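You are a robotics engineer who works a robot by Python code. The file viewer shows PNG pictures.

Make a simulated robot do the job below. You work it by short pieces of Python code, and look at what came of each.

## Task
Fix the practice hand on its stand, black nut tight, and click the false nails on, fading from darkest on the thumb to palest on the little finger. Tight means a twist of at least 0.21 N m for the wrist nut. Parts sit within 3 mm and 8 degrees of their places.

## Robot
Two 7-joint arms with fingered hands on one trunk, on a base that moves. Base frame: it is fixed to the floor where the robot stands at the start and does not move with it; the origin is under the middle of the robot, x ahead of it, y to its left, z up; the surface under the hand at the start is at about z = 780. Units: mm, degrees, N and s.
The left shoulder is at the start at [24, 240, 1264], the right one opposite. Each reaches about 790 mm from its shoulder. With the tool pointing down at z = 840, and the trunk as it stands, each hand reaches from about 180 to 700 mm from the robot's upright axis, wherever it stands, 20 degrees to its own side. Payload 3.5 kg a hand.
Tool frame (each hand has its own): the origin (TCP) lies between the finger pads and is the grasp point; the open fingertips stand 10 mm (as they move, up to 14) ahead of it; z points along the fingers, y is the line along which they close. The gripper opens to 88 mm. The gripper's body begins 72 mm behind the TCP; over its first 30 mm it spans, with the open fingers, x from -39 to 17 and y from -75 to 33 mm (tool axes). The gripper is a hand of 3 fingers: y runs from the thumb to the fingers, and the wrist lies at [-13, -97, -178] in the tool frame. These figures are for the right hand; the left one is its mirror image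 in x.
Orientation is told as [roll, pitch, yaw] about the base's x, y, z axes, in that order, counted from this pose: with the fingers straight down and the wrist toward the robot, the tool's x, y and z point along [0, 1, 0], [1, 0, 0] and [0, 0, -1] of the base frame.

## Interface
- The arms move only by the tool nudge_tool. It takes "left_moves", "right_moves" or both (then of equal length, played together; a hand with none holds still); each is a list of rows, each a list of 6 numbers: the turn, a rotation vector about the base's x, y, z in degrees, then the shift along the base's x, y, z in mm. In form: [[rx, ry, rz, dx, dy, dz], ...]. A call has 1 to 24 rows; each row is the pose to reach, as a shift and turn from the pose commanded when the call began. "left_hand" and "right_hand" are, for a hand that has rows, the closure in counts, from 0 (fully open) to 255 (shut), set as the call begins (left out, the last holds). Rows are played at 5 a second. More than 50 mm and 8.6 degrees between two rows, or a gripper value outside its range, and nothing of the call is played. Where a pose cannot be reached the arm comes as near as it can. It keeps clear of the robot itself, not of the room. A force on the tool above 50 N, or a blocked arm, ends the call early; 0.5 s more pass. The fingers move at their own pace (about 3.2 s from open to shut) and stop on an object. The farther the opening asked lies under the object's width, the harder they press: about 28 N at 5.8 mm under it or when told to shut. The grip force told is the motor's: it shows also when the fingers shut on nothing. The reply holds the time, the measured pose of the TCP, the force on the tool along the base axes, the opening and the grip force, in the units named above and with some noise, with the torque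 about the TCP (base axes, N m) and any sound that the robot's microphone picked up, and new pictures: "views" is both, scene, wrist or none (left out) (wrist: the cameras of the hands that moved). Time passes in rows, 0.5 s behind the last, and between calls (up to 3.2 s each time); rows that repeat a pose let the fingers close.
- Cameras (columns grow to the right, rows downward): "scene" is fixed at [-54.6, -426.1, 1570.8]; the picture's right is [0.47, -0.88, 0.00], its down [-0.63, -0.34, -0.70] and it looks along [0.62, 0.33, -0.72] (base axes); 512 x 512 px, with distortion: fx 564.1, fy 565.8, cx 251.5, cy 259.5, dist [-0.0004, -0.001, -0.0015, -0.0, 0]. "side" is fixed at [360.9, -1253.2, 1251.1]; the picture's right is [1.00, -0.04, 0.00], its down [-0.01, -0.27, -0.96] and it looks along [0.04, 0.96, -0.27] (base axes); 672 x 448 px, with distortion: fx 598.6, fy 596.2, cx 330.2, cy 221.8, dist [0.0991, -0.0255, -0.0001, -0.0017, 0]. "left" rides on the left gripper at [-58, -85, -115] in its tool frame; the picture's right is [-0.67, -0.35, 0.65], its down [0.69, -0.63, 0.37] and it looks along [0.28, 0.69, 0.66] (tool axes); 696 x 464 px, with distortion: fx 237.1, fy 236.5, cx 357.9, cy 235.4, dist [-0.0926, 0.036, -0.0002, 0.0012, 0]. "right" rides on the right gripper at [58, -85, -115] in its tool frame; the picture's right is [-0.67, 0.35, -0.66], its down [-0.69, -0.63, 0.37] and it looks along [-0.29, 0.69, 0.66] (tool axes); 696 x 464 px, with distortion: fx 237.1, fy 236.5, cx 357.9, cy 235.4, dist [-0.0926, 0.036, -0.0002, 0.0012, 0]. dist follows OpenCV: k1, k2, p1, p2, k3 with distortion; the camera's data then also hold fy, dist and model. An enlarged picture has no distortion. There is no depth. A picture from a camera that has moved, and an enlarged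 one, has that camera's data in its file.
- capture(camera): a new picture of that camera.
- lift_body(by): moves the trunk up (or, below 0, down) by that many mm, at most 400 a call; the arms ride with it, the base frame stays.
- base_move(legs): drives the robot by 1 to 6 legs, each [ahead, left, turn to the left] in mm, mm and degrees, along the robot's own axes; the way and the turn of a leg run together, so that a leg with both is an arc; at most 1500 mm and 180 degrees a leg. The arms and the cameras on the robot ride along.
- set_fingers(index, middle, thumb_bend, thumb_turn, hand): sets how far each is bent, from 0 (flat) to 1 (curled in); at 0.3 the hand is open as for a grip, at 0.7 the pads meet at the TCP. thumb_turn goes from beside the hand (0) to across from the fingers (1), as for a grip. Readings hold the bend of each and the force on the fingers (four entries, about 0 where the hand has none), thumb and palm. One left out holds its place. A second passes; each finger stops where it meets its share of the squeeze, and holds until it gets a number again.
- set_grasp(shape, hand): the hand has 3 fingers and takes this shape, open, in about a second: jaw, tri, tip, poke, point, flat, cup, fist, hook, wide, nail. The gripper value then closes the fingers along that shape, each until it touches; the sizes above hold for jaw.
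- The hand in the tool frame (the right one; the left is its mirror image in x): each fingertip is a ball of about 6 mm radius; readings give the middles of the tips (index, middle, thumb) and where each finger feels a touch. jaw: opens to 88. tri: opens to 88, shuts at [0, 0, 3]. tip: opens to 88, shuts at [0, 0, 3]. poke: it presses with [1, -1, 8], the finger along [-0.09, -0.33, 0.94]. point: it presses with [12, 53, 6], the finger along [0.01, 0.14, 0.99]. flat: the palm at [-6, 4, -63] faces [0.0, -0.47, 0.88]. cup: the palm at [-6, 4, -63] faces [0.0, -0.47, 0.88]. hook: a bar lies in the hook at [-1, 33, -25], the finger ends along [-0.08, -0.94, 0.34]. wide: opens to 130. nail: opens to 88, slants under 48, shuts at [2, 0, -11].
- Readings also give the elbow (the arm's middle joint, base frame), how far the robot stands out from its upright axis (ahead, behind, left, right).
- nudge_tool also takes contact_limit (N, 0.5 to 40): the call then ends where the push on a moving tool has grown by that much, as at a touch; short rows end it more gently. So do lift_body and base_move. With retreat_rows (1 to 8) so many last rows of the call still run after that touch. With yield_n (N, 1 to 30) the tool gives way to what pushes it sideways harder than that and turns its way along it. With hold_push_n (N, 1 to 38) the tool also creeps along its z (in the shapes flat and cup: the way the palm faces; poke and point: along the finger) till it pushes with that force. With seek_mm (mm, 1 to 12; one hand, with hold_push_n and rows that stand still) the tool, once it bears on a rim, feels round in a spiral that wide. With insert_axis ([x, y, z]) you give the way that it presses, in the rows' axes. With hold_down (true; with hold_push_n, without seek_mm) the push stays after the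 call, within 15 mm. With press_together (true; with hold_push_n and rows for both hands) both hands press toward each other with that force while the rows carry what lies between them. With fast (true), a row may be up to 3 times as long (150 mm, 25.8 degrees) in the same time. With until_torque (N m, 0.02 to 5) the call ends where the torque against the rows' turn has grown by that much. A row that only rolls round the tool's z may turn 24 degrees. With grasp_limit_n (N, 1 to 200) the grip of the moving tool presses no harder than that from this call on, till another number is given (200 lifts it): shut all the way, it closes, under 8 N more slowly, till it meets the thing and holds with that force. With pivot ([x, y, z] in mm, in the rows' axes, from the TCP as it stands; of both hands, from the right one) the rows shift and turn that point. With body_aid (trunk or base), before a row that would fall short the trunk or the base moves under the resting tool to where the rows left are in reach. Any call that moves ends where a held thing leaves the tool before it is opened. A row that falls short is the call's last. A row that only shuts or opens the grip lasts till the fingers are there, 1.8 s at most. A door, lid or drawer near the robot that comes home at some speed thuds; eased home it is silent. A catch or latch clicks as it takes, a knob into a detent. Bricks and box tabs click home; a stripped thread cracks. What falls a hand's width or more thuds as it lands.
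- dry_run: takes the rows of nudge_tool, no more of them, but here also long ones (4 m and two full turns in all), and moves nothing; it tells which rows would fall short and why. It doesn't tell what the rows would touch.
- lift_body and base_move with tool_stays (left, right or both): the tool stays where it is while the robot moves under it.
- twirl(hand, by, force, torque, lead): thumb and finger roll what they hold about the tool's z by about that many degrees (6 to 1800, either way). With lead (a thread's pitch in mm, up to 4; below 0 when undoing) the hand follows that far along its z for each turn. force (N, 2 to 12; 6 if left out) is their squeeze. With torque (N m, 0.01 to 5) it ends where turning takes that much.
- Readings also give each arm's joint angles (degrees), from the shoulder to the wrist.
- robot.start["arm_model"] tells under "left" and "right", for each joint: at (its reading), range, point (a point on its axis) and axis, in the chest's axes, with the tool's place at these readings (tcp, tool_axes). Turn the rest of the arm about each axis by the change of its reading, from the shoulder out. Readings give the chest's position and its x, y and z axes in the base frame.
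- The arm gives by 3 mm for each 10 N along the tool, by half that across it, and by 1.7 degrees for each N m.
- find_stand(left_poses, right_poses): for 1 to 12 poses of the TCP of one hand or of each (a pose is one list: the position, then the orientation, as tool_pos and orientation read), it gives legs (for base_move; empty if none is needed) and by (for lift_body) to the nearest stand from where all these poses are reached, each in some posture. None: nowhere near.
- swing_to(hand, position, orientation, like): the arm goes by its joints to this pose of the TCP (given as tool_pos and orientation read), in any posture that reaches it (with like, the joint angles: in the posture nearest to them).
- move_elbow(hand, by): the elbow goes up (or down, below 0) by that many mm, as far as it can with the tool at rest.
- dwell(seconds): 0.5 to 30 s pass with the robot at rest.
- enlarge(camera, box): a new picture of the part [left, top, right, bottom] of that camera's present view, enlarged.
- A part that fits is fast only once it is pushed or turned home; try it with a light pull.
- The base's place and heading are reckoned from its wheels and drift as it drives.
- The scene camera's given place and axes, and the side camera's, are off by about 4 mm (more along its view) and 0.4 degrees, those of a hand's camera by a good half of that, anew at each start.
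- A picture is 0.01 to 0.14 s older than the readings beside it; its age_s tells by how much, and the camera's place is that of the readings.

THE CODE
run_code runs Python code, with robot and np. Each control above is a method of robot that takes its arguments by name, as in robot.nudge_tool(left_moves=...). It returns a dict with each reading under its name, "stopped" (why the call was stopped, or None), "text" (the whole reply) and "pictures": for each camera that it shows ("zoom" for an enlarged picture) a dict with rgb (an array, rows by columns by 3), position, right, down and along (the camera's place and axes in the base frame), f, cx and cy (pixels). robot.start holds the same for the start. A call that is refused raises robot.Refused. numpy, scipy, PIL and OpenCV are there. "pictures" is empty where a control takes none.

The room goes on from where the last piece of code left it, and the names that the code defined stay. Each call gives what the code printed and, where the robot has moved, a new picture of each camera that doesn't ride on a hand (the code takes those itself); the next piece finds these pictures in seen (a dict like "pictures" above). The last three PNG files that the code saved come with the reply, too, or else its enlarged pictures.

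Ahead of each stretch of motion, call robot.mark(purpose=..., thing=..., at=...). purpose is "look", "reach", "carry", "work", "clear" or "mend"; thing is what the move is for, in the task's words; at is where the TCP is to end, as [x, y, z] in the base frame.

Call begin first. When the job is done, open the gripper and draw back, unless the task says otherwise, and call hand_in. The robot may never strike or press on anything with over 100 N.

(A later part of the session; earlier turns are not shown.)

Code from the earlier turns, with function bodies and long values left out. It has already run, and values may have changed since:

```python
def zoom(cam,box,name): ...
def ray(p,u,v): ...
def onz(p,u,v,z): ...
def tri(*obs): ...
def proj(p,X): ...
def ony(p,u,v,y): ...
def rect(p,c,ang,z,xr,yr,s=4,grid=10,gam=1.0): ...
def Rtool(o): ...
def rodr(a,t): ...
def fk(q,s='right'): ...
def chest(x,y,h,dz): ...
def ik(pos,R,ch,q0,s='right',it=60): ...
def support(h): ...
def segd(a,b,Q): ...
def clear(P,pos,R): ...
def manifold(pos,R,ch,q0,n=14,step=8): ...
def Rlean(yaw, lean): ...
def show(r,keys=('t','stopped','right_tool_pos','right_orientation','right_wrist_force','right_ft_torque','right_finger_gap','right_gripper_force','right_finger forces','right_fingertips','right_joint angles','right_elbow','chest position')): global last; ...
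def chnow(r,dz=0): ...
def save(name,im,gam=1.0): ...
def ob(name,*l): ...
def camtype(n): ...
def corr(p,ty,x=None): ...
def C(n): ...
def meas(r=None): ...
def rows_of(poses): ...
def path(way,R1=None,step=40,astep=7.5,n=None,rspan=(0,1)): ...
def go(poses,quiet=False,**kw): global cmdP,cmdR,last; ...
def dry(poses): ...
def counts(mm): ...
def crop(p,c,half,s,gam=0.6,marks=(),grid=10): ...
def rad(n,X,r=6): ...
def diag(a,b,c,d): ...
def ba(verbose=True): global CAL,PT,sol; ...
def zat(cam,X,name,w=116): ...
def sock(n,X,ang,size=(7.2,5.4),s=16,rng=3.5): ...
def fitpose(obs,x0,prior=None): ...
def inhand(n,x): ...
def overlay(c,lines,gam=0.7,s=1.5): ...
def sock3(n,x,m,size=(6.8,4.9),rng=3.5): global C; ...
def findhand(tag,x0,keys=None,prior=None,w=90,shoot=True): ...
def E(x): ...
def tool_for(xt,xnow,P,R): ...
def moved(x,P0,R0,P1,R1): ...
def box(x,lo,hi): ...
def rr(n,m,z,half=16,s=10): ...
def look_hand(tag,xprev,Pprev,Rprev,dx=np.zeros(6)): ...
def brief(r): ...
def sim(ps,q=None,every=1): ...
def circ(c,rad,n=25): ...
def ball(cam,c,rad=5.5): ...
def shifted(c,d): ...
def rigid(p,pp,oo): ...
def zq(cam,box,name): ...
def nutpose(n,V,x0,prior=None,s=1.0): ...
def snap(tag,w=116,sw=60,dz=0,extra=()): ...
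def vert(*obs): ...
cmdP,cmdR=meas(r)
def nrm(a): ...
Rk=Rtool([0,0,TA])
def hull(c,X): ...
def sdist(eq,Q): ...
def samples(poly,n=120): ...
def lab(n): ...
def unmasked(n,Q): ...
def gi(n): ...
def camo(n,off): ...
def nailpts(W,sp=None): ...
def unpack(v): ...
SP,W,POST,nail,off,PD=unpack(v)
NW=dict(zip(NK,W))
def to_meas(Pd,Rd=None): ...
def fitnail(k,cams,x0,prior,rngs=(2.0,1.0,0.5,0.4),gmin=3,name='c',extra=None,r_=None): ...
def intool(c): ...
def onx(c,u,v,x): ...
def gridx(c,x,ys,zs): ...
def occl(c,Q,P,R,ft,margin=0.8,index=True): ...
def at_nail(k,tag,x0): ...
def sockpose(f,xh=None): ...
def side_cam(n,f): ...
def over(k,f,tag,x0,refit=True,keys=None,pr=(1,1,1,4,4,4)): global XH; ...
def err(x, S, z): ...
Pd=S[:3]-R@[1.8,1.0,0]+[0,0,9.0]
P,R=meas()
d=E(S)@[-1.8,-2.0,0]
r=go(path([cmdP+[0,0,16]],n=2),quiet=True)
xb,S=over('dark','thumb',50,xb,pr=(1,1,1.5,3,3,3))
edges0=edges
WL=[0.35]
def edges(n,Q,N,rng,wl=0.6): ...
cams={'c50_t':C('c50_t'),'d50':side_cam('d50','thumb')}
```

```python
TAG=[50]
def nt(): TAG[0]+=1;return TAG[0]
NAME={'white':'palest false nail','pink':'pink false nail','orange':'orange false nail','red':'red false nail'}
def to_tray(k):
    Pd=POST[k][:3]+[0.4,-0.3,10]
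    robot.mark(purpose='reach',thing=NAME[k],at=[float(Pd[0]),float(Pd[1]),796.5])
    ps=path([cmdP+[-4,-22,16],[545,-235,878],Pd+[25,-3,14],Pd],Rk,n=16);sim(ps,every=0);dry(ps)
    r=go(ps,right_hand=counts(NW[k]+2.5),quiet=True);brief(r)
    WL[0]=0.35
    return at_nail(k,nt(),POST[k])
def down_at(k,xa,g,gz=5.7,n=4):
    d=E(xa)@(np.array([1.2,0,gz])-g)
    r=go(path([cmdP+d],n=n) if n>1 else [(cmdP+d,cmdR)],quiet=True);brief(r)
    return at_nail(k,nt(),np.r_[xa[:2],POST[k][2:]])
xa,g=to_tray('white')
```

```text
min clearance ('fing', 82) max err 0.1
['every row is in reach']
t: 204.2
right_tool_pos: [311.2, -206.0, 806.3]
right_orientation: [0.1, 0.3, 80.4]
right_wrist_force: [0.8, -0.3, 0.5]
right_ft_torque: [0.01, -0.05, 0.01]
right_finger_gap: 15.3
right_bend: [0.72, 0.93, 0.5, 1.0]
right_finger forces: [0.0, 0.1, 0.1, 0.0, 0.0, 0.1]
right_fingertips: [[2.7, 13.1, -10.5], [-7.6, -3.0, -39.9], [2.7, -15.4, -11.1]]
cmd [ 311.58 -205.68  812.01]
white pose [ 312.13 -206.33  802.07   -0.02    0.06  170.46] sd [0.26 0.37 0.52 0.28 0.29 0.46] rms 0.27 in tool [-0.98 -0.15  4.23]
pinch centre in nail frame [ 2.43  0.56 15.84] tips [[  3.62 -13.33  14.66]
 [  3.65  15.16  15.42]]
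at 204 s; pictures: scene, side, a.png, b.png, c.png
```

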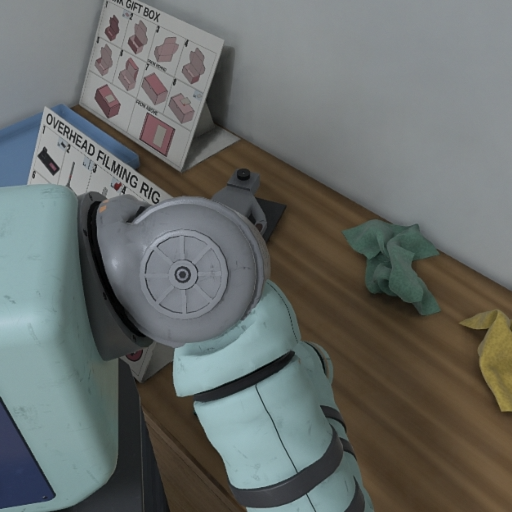

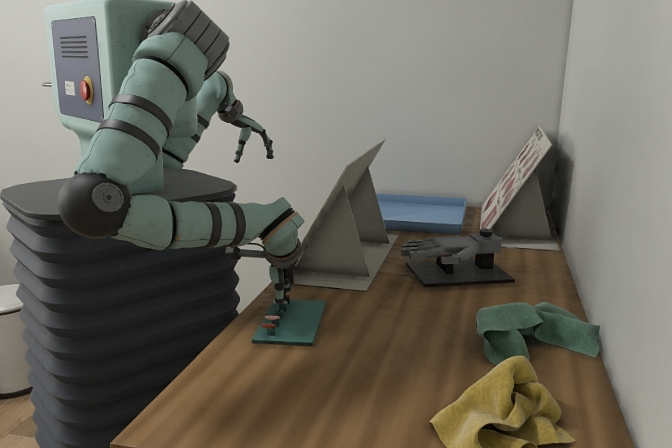

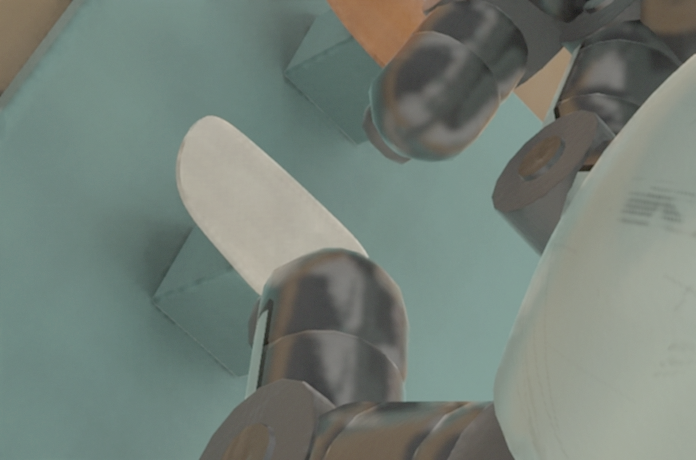

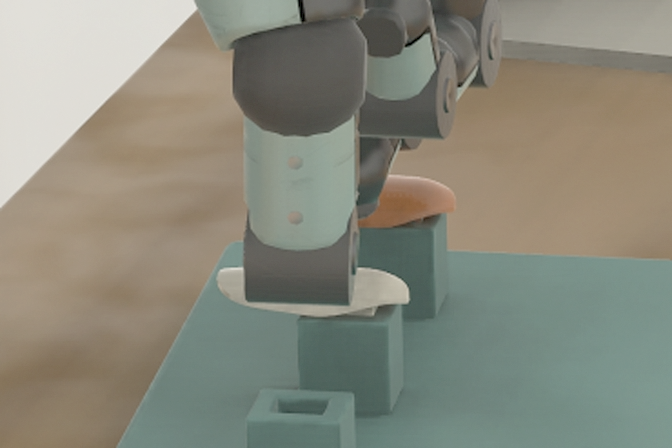

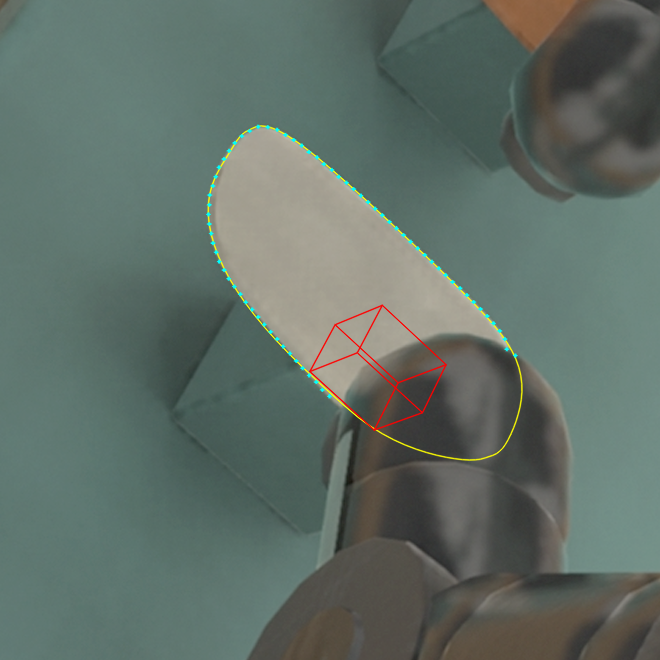

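```python
def sync():
    global cmdP,cmdR
    cmdP,cmdR=meas()
sync()
def grip(k,xa):
    r=go([(cmdP,cmdR)]*3,right_hand=255,grasp_limit_n=5,quiet=True);brief(r)
    t=nt();P,R,tp=snap(t,w=100,sw=50,dz=6);n='c%d_t'%t
    x=fitnail(k,{n:C(n)},xa,np.array([1,1,1,6,4,4]))
    print('tips in nail frame',(tp[[0,2]]-x[:3])@E(x));return x
xa,g=down_at('white',xa,g)
if 4.3<g[2]<6.7 and -1<g[0]<3.2: xa=grip('white',xa)
```

```text
t: 205.3
right_tool_pos: [311.9, -204.4, 798.6]
right_orientation: [0.1, 0.3, 80.4]
right_wrist_force: [-0.4, -0.7, -0.5]
right_ft_torque: [0.0, 0.0, -0.02]
right_finger_gap: 15.3
right_bend: [0.72, 0.93, 0.5, 1.0]
right_finger forces: [0.1, 0.0, 0.0, 0.1, 0.0, 0.0]
right_fingertips: [[2.7, 13.1, -10.5], [-7.6, -3.0, -39.9], [2.7, -15.4, -11.1]]
cmd [ 312.52 -205.65  796.17]
white pose [ 311.6  -205.93  802.18    0.01    0.14  170.53] sd [0.25 0.3  0.41 0.28 0.3  0.46] rms 0.23 in tool [ 0.04 -1.58 -3.57]
pinch centre in nail frame [ 1.42 -0.82  8.03] tips [[  2.59 -14.72   6.86]
 [  2.65  13.78   7.61]]
at 205 s; pictures: scene, side, a.png, b.png, c.png
```

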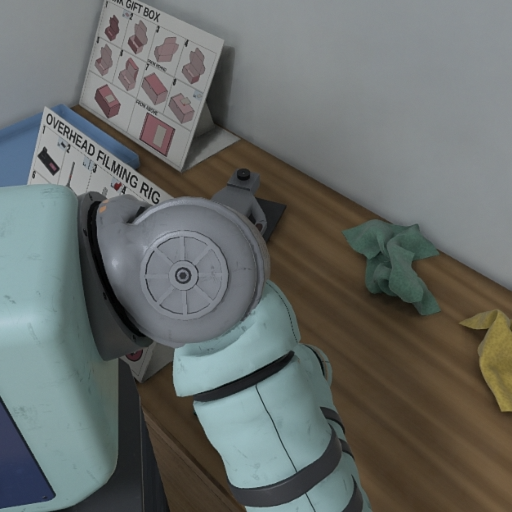

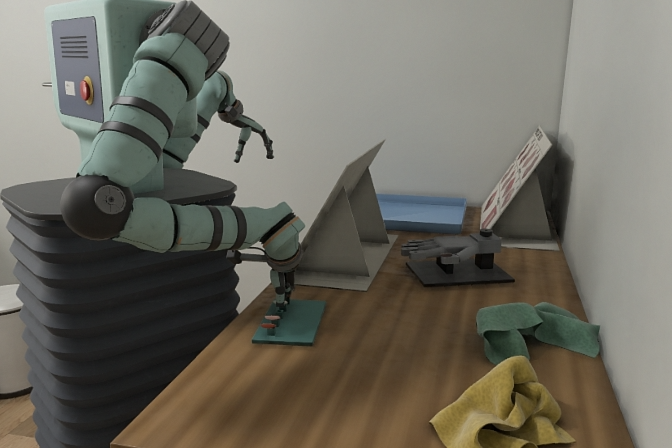

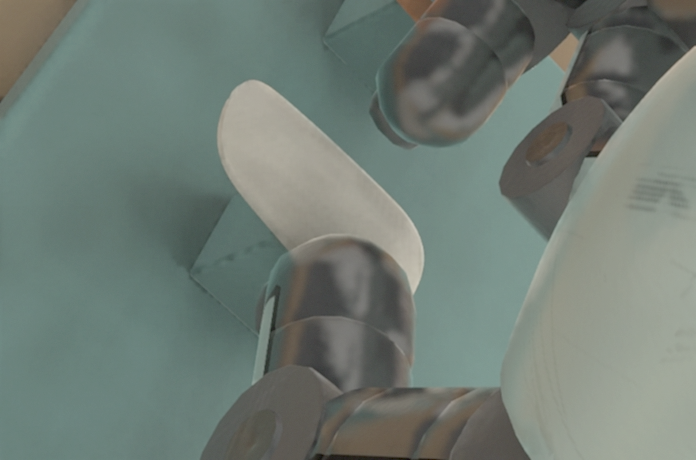

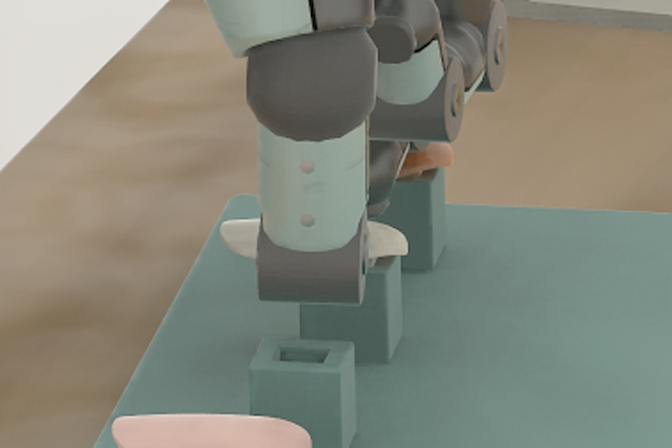

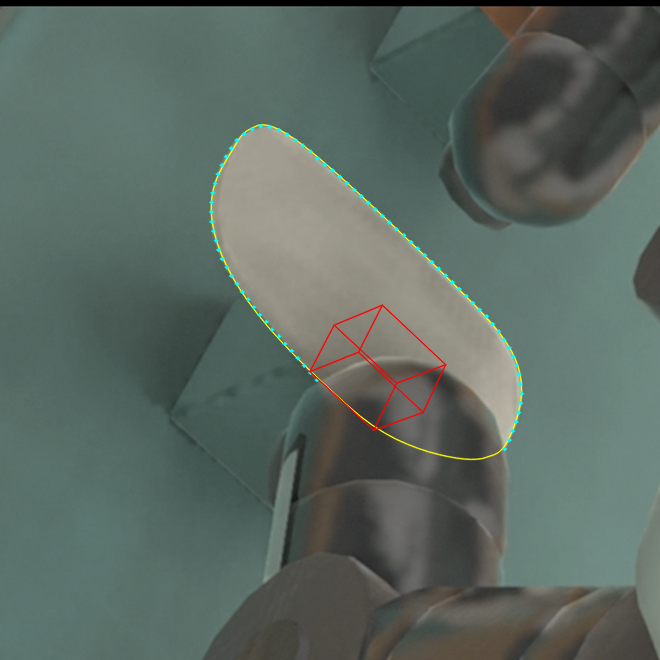

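```python
xa,g=down_at('white',xa,g,n=1)
if 4.0<g[2]<6.7 and -1<g[0]<3.2: xa=grip('white',xa)
```

```text
t: 206.0
right_tool_pos: [313.7, -206.2, 798.3]
right_orientation: [0.1, 0.1, 80.3]
right_wrist_force: [-0.7, 0.4, 3.5]
right_ft_torque: [0.07, 0.01, -0.02]
right_finger_gap: 15.8
right_bend: [0.72, 0.93, 0.5, 1.0]
right_finger forces: [3.2, 0.0, 0.0, 0.0, 0.0, 0.0]
right_fingertips: [[2.7, 13.1, -10.5], [-7.6, -3.0, -39.9], [2.7, -15.4, -11.1]]
right_touch: [[0.0, 29.4, -13.2], -, -]
cmd [ 312.61 -206.5   793.84]
white pose [ 312.67 -206.64  803.7    -0.04    0.09  170.32] sd [0.3  0.37 0.49 0.28 0.29 0.43] rms 0.42 in tool [ 0.95 -0.62 -5.39]
pinch centre in nail frame [0.53 0.17 6.21] tips [[  1.73 -13.73   5.08]
 [  1.74  14.77   5.75]]
t: 207.4
right_tool_pos: [314.0, -206.2, 798.3]
right_orientation: [0.1, 0.3, 80.4]
right_wrist_force: [0.3, -0.1, 2.0]
right_mean force: [0.1, -0.39, 1.64]
right_ft_torque: [-0.01, -0.02, -0.02]
right_finger_gap: 6.7
right_bend: [0.75, 0.98, 0.5, 1.0]
right_finger forces: [4.2, 0.1, 0.0, 0.0, 4.9, 0.0]
right_fingertips: [[3.1, 7.2, -10.1], [-8.0, -2.7, -46.5], [1.4, -10.8, -11.6]]
right_touch: [[3.0, 4.1, -7.1], -, [2.6, -7.3, -6.6]]
cmd [ 312.61 -206.5   793.84]
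white pose [ 312.59 -206.43  803.28    1.15    0.46  173.26] sd [0.47 0.51 0.7  0.89 0.94 1.36] rms 0.23 in tool [ 1.36 -0.48 -4.97]
tips in nail frame [[ 1.3  -7.68  5.26]
 [ 0.49 10.4   6.48]]
at 207 s; pictures: scene, side, a.png, b.png, c.png
```

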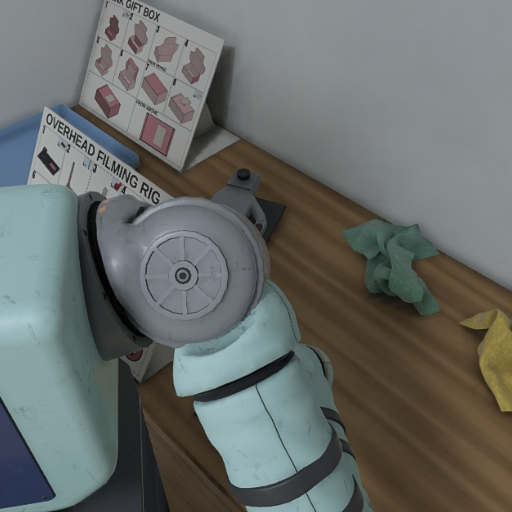

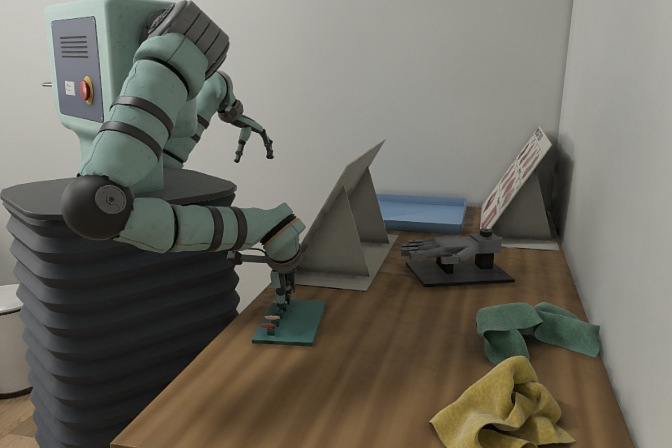

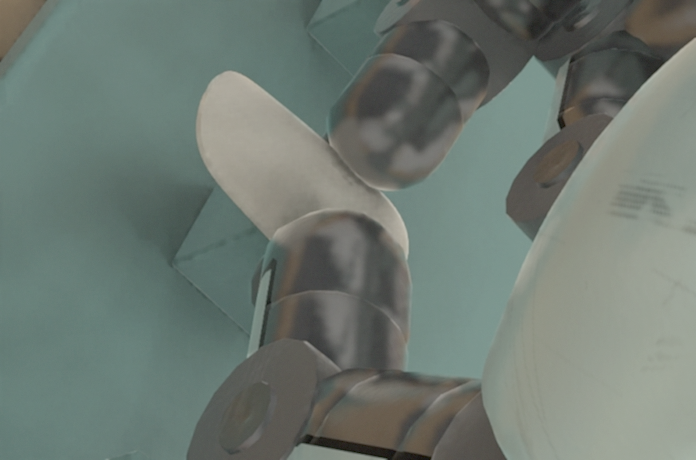

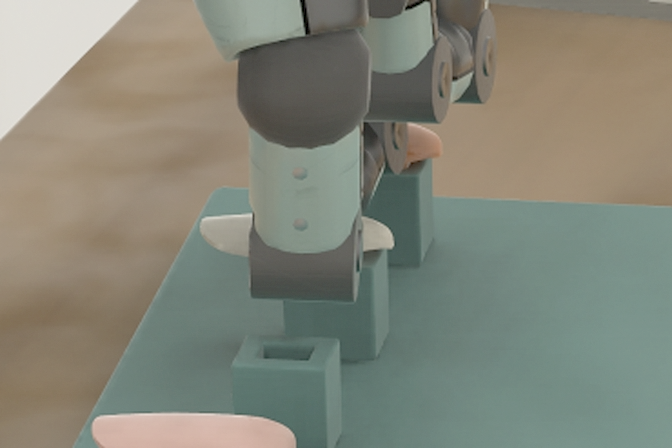

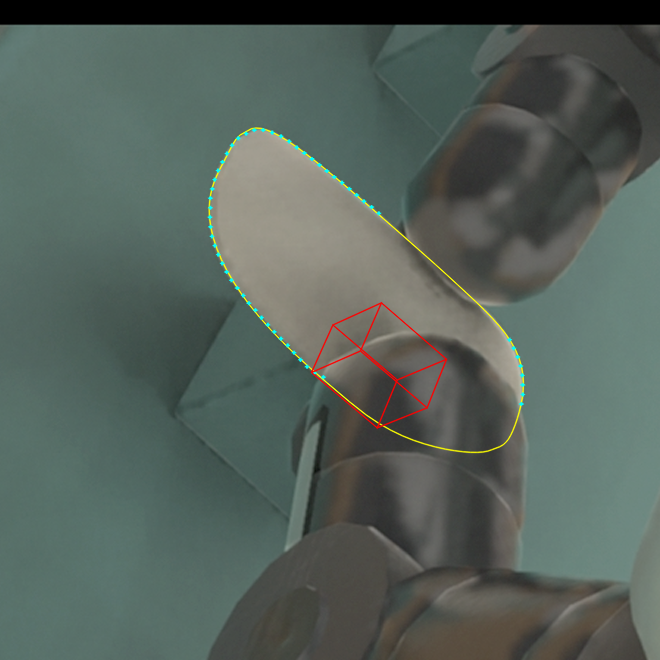

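```python
def lift(k,f,xa):
    robot.mark(purpose='carry',thing=NAME[k],at=[float(a) for a in sockpose(f)[:3]+[0,1,-2.5]])
    Pa,Ra=meas()
    r=go([(cmdP+[0,0,dz],cmdR) for dz in (2,4.5,8,14,21,26)],quiet=True);brief(r)
    t=nt();P,R,tp=snap(t,w=100,sw=50,dz=6);n='c%d_t'%t
    x=fitnail(k,{n:C(n)},moved(xa,Pa,Ra,P,R),np.array([1,1,1,6,4,4]));sync()
    ok=r['right_finger forces'][0]>2 and r['right_finger_gap']>3 and abs(x[3])<10 and abs(x[4])<10
    return x,ok
def carry(k,f,xb,keys,h=11):
    Pa,Ra=meas()
    Pt,Rt=tool_for(sockpose(f)+[0,0,h,0,0,-0.5],np.r_[xb[:3],0.5*xb[3:5],xb[5]],Pa,Ra)
    ps=path([[545,-235,878],Pt+[-2,-25,18],Pt],Rt,n=17);sim(ps,every=0);dry(ps)
    r=go(ps,quiet=True);brief(r);print(r['right_elbow'])
    return over(k,f,nt(),moved(xb,Pa,Ra,*meas()),keys=keys)
xb,ok=lift('white','little',xa);print(ok)
Pa,Ra=meas();Pt,Rt=tool_for(sockpose('little')+[0,0,11,0,0,-0.5],xb,Pa,Ra);sim(path([[545,-235,878],Pt+[-2,-25,18],Pt],Rt,n=17),every=2)
```

```text
t: 209.1
right_tool_pos: [313.7, -206.4, 822.2]
right_orientation: [0.1, 0.3, 80.4]
right_wrist_force: [-0.7, 0.3, 0.4]
right_ft_torque: [0.0, -0.03, 0.02]
right_finger_gap: 5.7
right_bend: [0.75, 0.99, 0.5, 1.0]
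right_finger forces: [4.3, 0.0, 0.0, 0.1, 4.2, 0.1]
right_fingertips: [[3.1, 7.2, -10.1], [-8.4, -2.6, -46.9], [1.4, -10.8, -11.6]]
right_touch: [[2.4, 3.8, -6.1], -, [3.4, -6.5, -6.9]]
cmd [ 312.61 -206.5   819.84]
white pose [ 312.3  -206.71  826.79    2.62   -2.02  171.32] sd [0.47 0.53 0.71 0.85 1.12 1.67] rms 0.35 in tool [ 1.34 -0.56 -4.58]
True
[ 322. -207.  824.] 0.0 [-43.  24.   4. 129.  73. -69. -35.] [  87. -463. 1062.] ('fing', 82)
[ 366. -213.  835.] 0.0 [-38.  30.   7. 126.  80. -71. -33.] [ 132. -474. 1058.] ('fing', 91)
[ 430. -220.  850.] 0.0 [-29.  38.  10. 118.  90. -74. -33.] [ 195. -480. 1059.] ('fing', 89)
[ 493. -209.  864.] 0.0 [-18.  44.  10. 109.  97. -78. -33.] [ 258. -467. 1059.] ('fing', 81)
[ 544. -170.  873.] 0.0 [ -5.  46.   5. 100.  99. -80. -32.] [ 314. -434. 1054.] ('fing', 81)
[ 573. -111.  875.] 0.0 [  7.  43.  -2.  92.  96. -82. -30.] [ 354. -387. 1047.] ('fing', 91)
[588. -46. 873.] 0.0 [ 17.  38.  -7.  85.  92. -81. -29.] [ 381. -335. 1043.] ('cam', 97)
[601.  13. 868.] 0.0 [ 26.  33. -11.  75.  88. -80. -31.] [ 400. -281. 1045.] ('fore2', 82)
[603.  35. 854.] 0.0 [ 29.  30. -12.  69.  86. -78. -35.] [ 402. -257. 1045.] ('fore2', 69)
min clearance ('fore2', 69) max err 0.0
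at 209 s; pictures: scene, side, a.png, b.png, c.png
```

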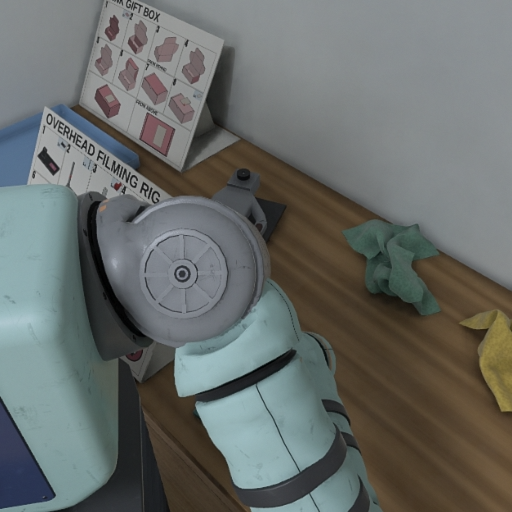

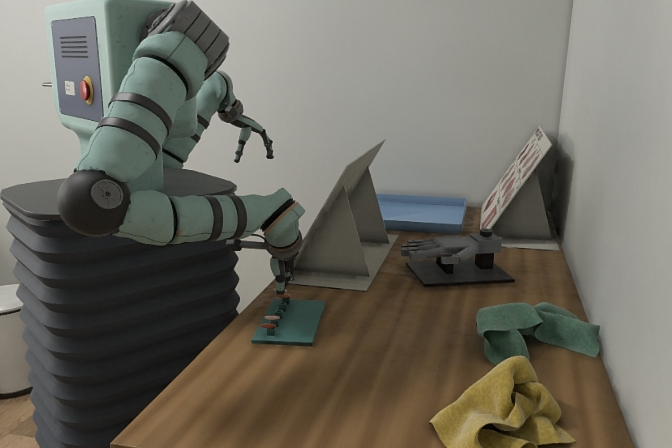

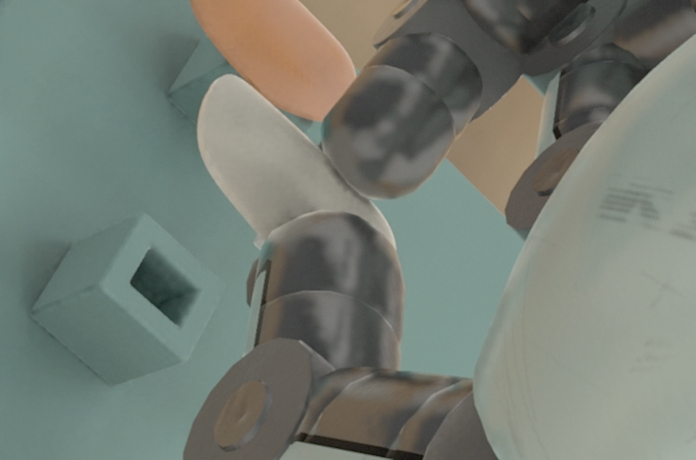

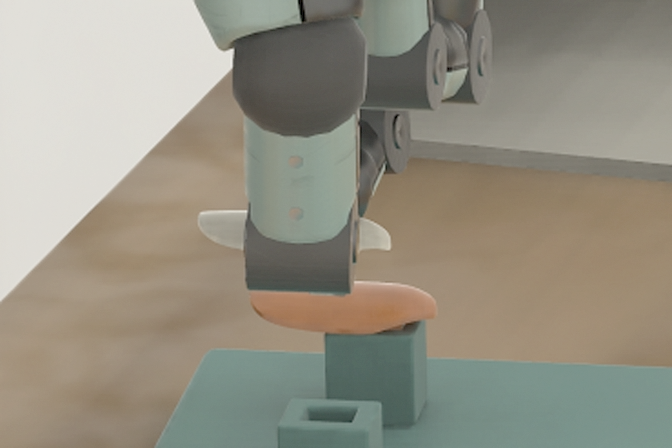

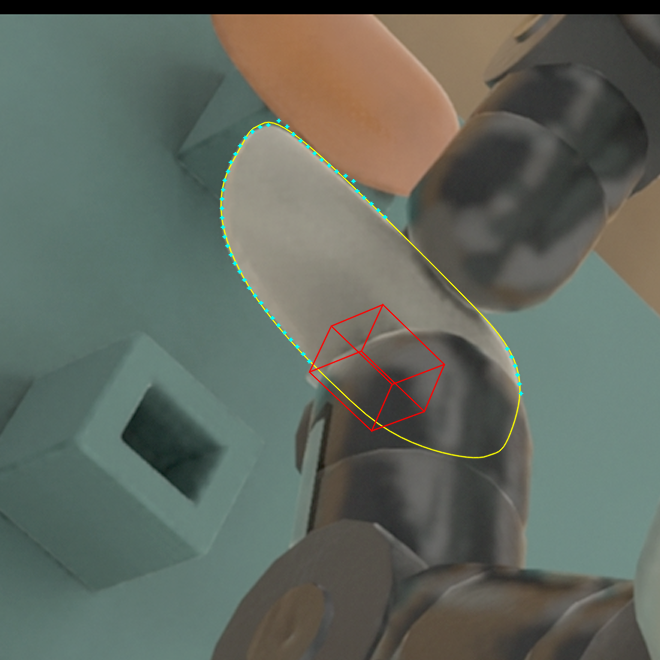

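```python
WL[0]=0.2
xb,S=carry('white','little',xb,['index','middle','ring'])
```

```text
min clearance ('fore2', 68) max err 0.0
['every row is in reach']
t: 213.2
right_tool_pos: [602.9, 34.5, 852.7]
right_orientation: [-1.0, -1.1, 94.1]
right_wrist_force: [-0.6, 0.4, 0.1]
right_ft_torque: [0.02, 0.03, -0.02]
right_finger_gap: 5.4
right_bend: [0.75, 0.99, 0.5, 1.0]
right_finger forces: [3.6, 0.0, 0.0, 0.0, 3.0, 0.0]
right_fingertips: [[3.1, 7.2, -10.1], [-8.1, -3.3, -47.5], [2.3, -9.4, -12.2]]
right_touch: [[2.4, 2.7, -6.8], -, [3.1, -6.9, -7.3]]
cmd [602.88  34.75 854.12]
[404.5, -254.2, 1048.2]
c56 [759.9    7.97 830.2   -0.06   0.03 185.74] res 2.1 sd [0.13 0.28 0.33 0.05 0.05 0.09]
white pose [601.04  33.23 857.89   2.25  -1.24 186.25] sd [0.15 0.29 0.2  0.59 0.85 1.47] rms 0.34 in tool [ 1.85 -1.03 -5.25]
origin in socket frame [ 2.26 -1.26 11.75] peg end [ 2.39 -1.02  5.75] yaw 0.5
at 213 s; pictures: scene, side, a.png, b.png, c.png
```

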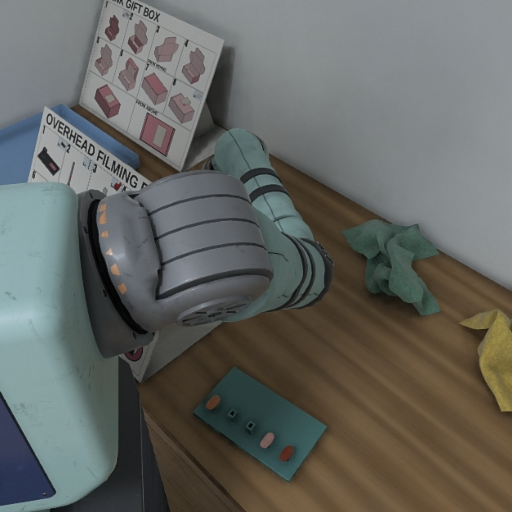

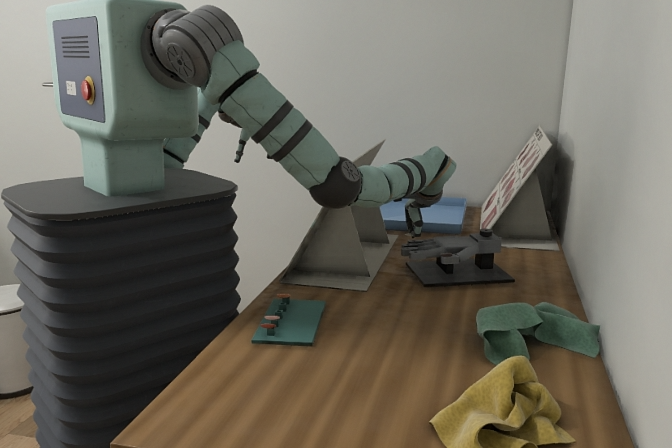

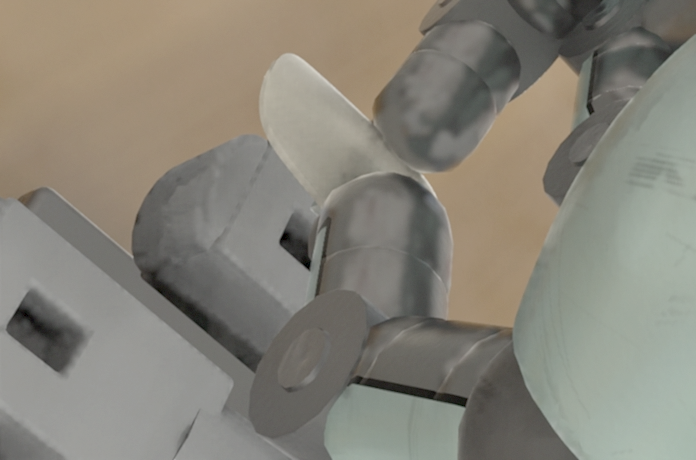

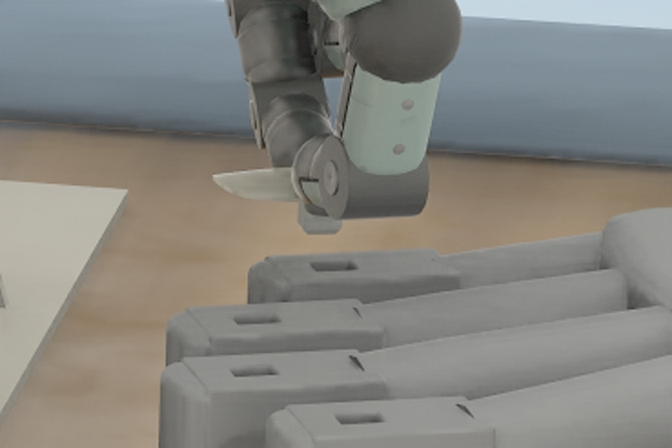

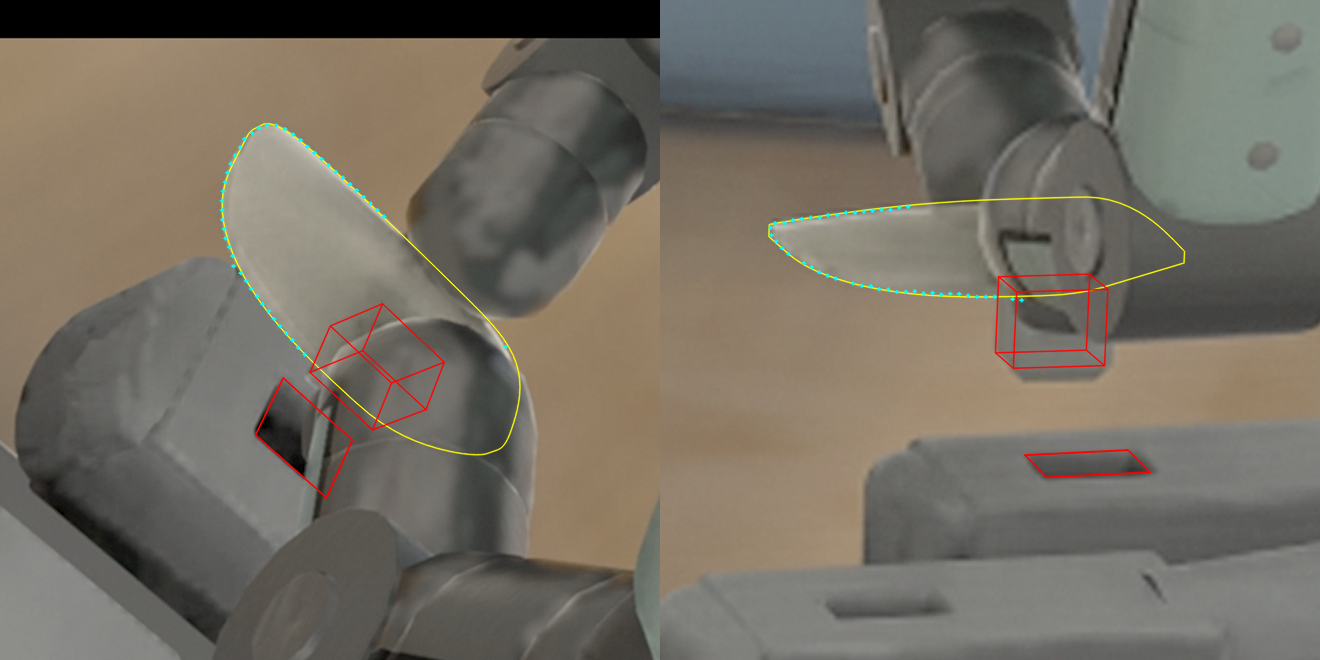

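```python
def align(k,f,xb,S,keys,z=7.8):
    Pa,Ra=meas()
    r=go([(cmdP+err(xb,S,z),cmdR)],quiet=True);print(r['right_tool_pos'],r['right_finger forces'])
    return over(k,f,nt(),moved(xb,Pa,Ra,*meas()),keys=keys)
def feed(k,f,xb,S,keys,z=1.0):
    e=err(xb,S,z);Pa,Ra=meas();c0=cmdP.copy()
    r=go([(c0+[e[0],e[1],a],cmdR) for a in np.linspace(-0.6,e[2],max(4,int(-e[2]/1.3)))],contact_limit=2,quiet=True);brief(r)
    return over(k,f,nt(),moved(xb,Pa,Ra,*meas()),keys=keys)
K=['index','middle','ring']
xb,S=align('white','little',xb,S,K)
if np.abs(err(xb,S,0)[:2]).max()<1.6: xb,S=feed('white','little',xb,S,K)
```

```text
[604.2, 33.5, 850.5] [3.8, 0.0, 0.1, 0.1, 3.0, 0.0]
c57 [759.1    9.22 830.74  -0.06   0.03 185.75] res 0.8 sd [0.13 0.28 0.33 0.05 0.05 0.09]
white pose [602.64  32.52 855.31   2.15  -0.42 185.25] sd [0.14 0.28 0.21 0.59 0.86 1.42] rms 0.33 in tool [ 1.54 -0.77 -4.85]
origin in socket frame [0.07 0.91 8.6 ] peg end [0.12 1.14 2.6 ] yaw -0.5
t: 215.1
right_tool_pos: [604.6, 35.0, 848.0]
right_orientation: [-1.0, -1.1, 94.1]
right_wrist_force: [0.3, -0.2, -0.6]
right_ft_torque: [-0.02, 0.01, -0.02]
right_finger_gap: 4.6
right_bend: [0.75, 0.99, 0.5, 1.0]
right_finger forces: [6.0, 0.0, 0.1, 0.0, 4.6, 0.0]
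right_fingertips: [[2.6, 6.4, -11.7], [-8.1, -3.3, -47.5], [2.3, -9.4, -12.2]]
right_touch: [[1.0, 2.5, -7.0], -, [1.7, -6.6, -6.4]]
stopped in row 5 (right hand): the force on the tool changed by as much as was asked; the commanded pose now lies on the row's line, as far along as the tool got
cmd [604.6  35.  848. ]
c58 [758.77   8.98 831.54  -0.06   0.01 185.76] res 1.1 sd [0.13 0.28 0.32 0.05 0.05 0.09]
white pose [603.19  33.81 852.59   0.12  -0.46 185.9 ] sd [0.15 0.28 0.21 0.58 0.88 1.43] rms 0.31 in tool [ 1.41 -1.   -4.64]
origin in socket frame [-0.96 -0.54  5.04] peg end [-0.91 -0.53 -0.96] yaw 0.1
at 215 s; pictures: scene, side, a.png, b.png, c.png
```

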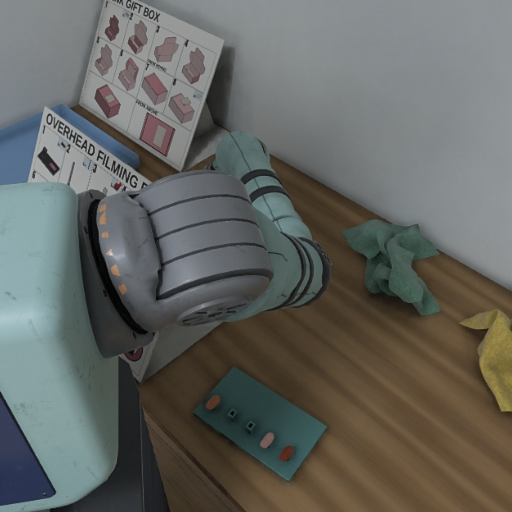

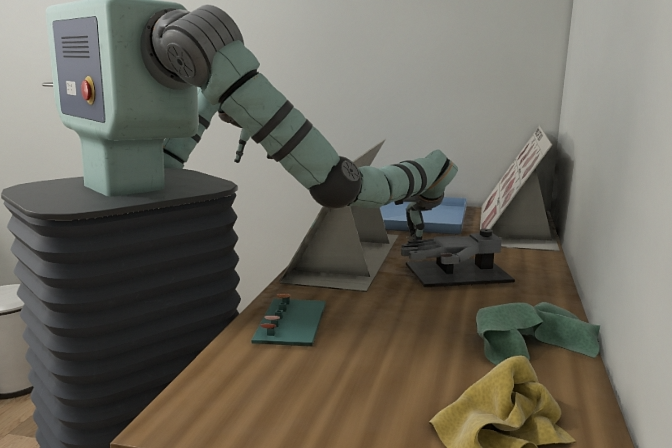

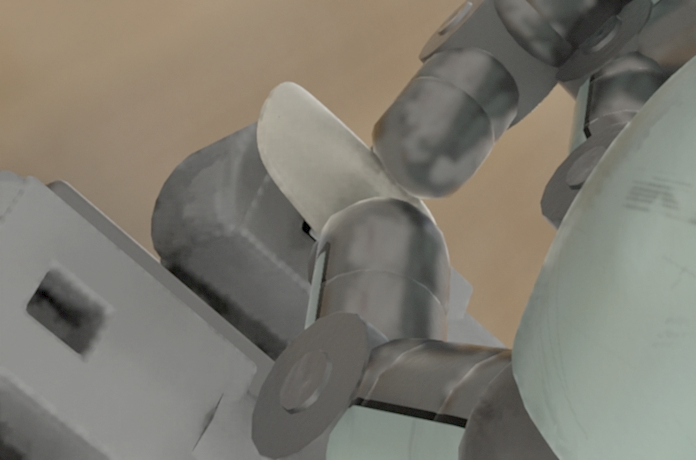

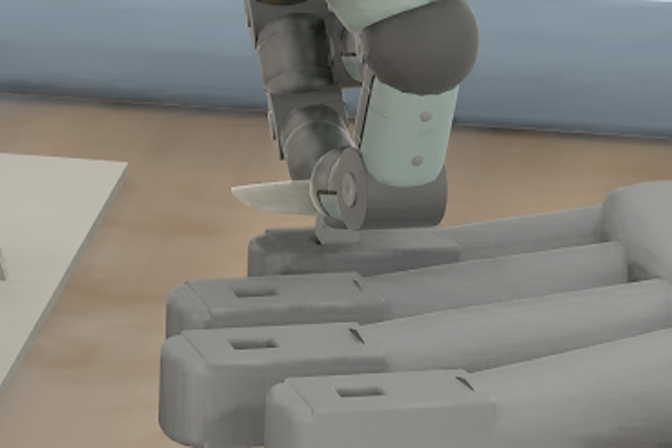

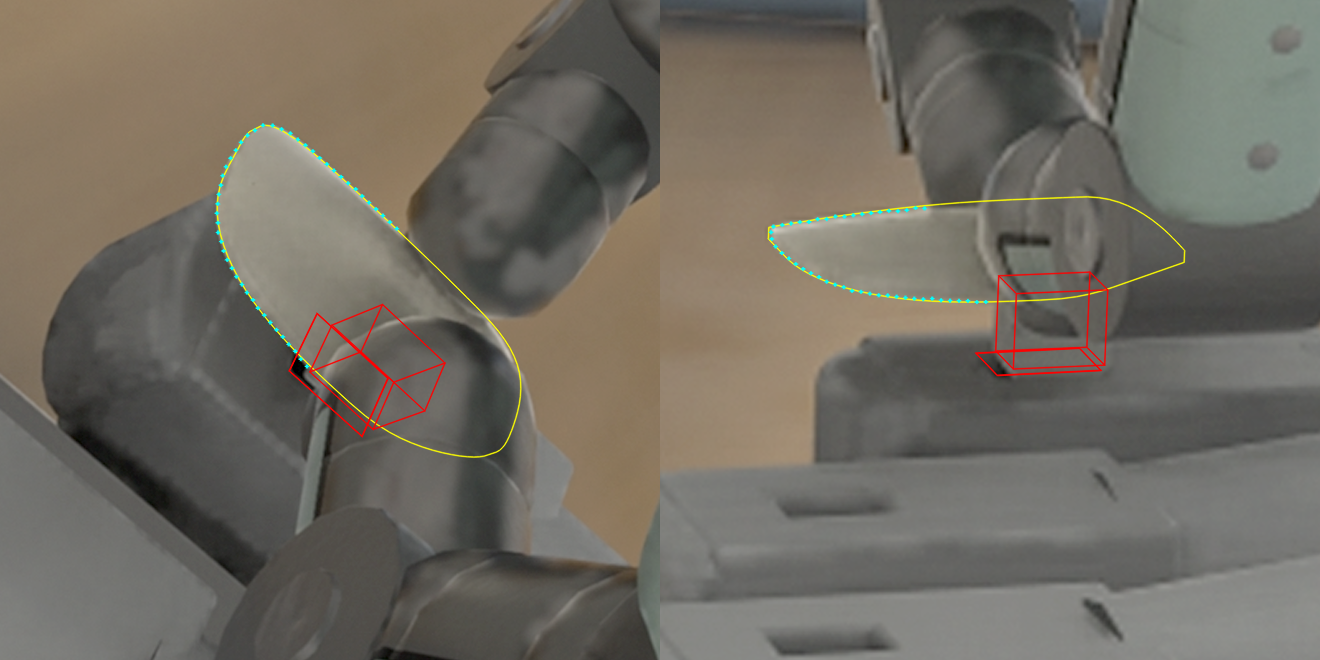

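```python
xb,S=feed('white','little',xb,S,K)
```

```text
t: 216.4
right_tool_pos: [604.4, 35.1, 846.7]
right_orientation: [-1.0, -1.0, 94.1]
right_wrist_force: [1.3, 0.9, 0.9]
right_ft_torque: [-0.02, 0.0, 0.0]
right_finger_gap: 4.1
right_bend: [0.75, 0.99, 0.5, 1.0]
right_finger forces: [7.3, 0.0, 0.0, 0.1, 4.7, 0.0]
right_fingertips: [[2.6, 6.4, -11.7], [-8.1, -3.3, -47.5], [2.3, -9.4, -12.2]]
right_touch: [[1.8, 2.8, -7.0], -, [2.7, -8.3, -6.6]]
stopped in row 4 (right hand): the force on the tool changed by as much as was asked; the commanded pose now lies on the row's line, as far along as the tool got
cmd [604.4  35.1 846.7]
c59 [759.59   9.33 831.24  -0.06   0.02 185.8 ] res 0.5 sd [0.13 0.28 0.32 0.05 0.05 0.09]
white pose [602.8   34.23 850.95  -0.49  -1.75 188.39] sd [0.17 0.26 0.23 0.61 0.97 1.38] rms 0.58 in tool [ 1.59 -0.68 -4.29]
origin in socket frame [ 0.21 -0.84  3.71] peg end [ 0.4  -0.88 -2.28] yaw 2.6
at 216 s; pictures: scene, side, a.png, b.png, c.png
```

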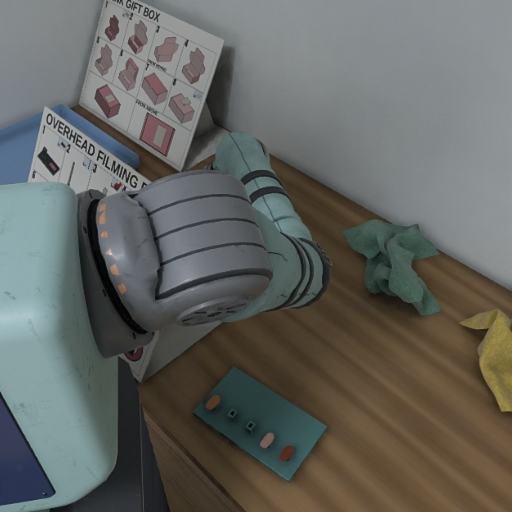

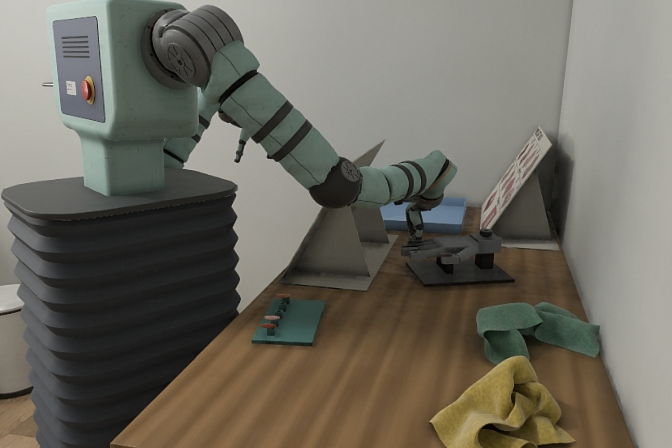

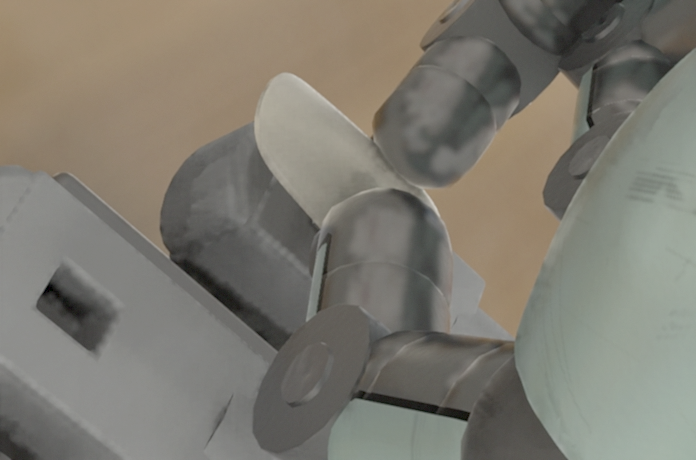

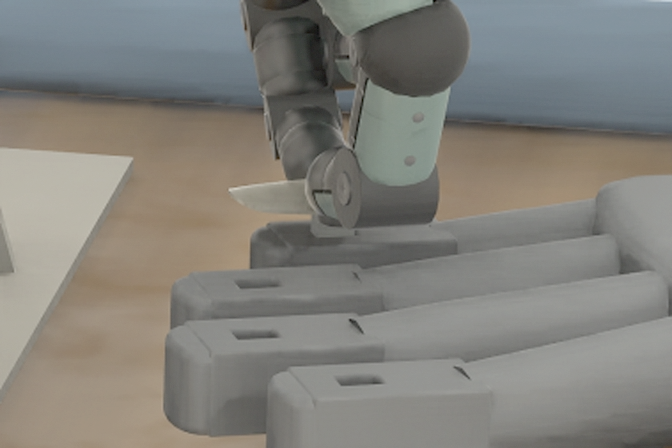

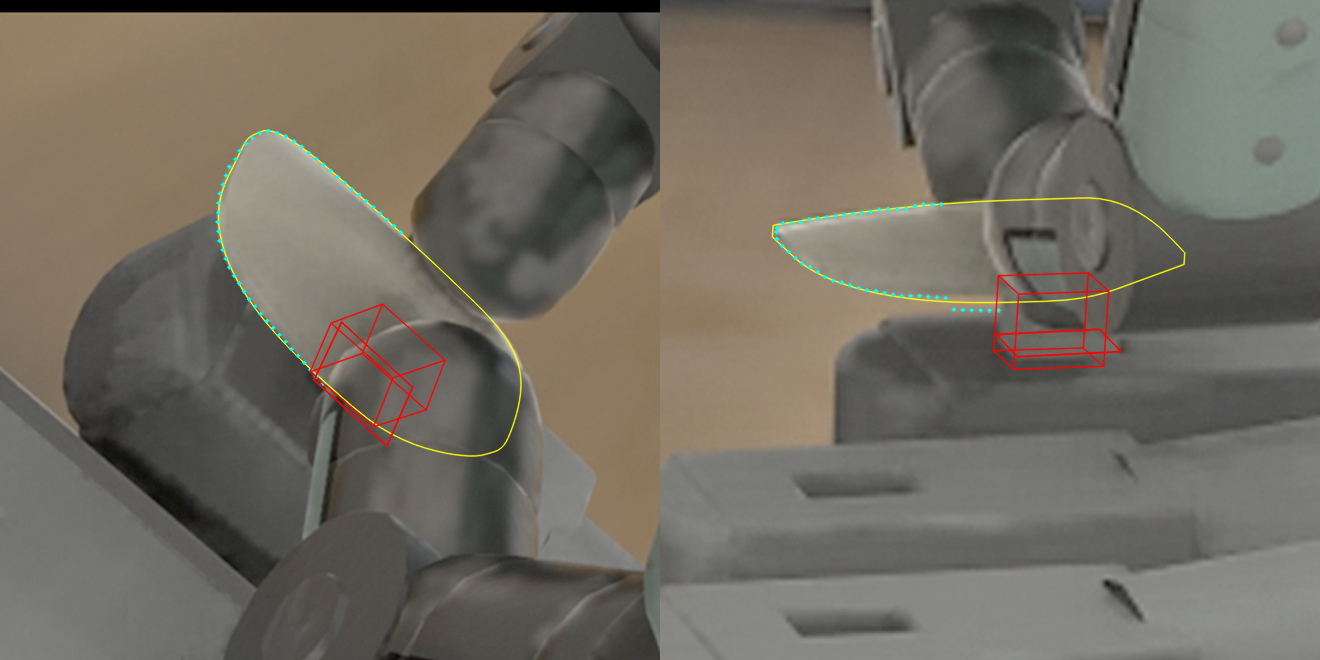

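```python
def feed(k,f,xb,S,keys,z=1.0,lim=3.5):
    e=err(xb,S,z);Pa,Ra=meas();c0=cmdP.copy()
    r=go([(c0+[e[0],e[1],a],cmdR) for a in np.linspace(-0.6,e[2],max(3,int(-e[2]/1.3)))],contact_limit=lim,quiet=True);brief(r)
    return over(k,f,nt(),moved(xb,Pa,Ra,*meas()),keys=keys)
xb,S=feed('white','little',xb,S,K)
```

```text
t: 217.4
right_tool_pos: [606.0, 34.7, 843.3]
right_orientation: [-1.0, -1.0, 94.1]
right_wrist_force: [-0.9, 2.7, 0.3]
right_ft_torque: [-0.02, 0.0, -0.01]
right_finger_gap: 4.2
right_bend: [0.75, 0.99, 0.5, 1.0]
right_finger forces: [7.4, 0.0, 0.0, 0.0, 5.0, 0.0]
right_fingertips: [[2.7, 7.4, -10.9], [-8.1, -3.3, -47.5], [2.3, -9.4, -12.2]]
right_touch: [[2.3, 3.1, -6.7], -, [2.4, -7.0, -6.0]]
cmd [604.95  34.28 843.99]
c60 [760.8    8.97 830.37  -0.06   0.03 185.81] res 1.2 sd [0.13 0.28 0.31 0.05 0.05 0.09]
white pose [604.5   33.44 848.2    0.64   0.18 186.6 ] sd [0.15 0.26 0.21 0.57 0.89 1.34] rms 0.32 in tool [ 1.5  -1.07 -4.95]
origin in socket frame [-0.24 -0.39  1.87] peg end [-0.26 -0.32 -4.13] yaw 0.8
at 217 s; pictures: scene, side, a.png, b.png, c.png
```

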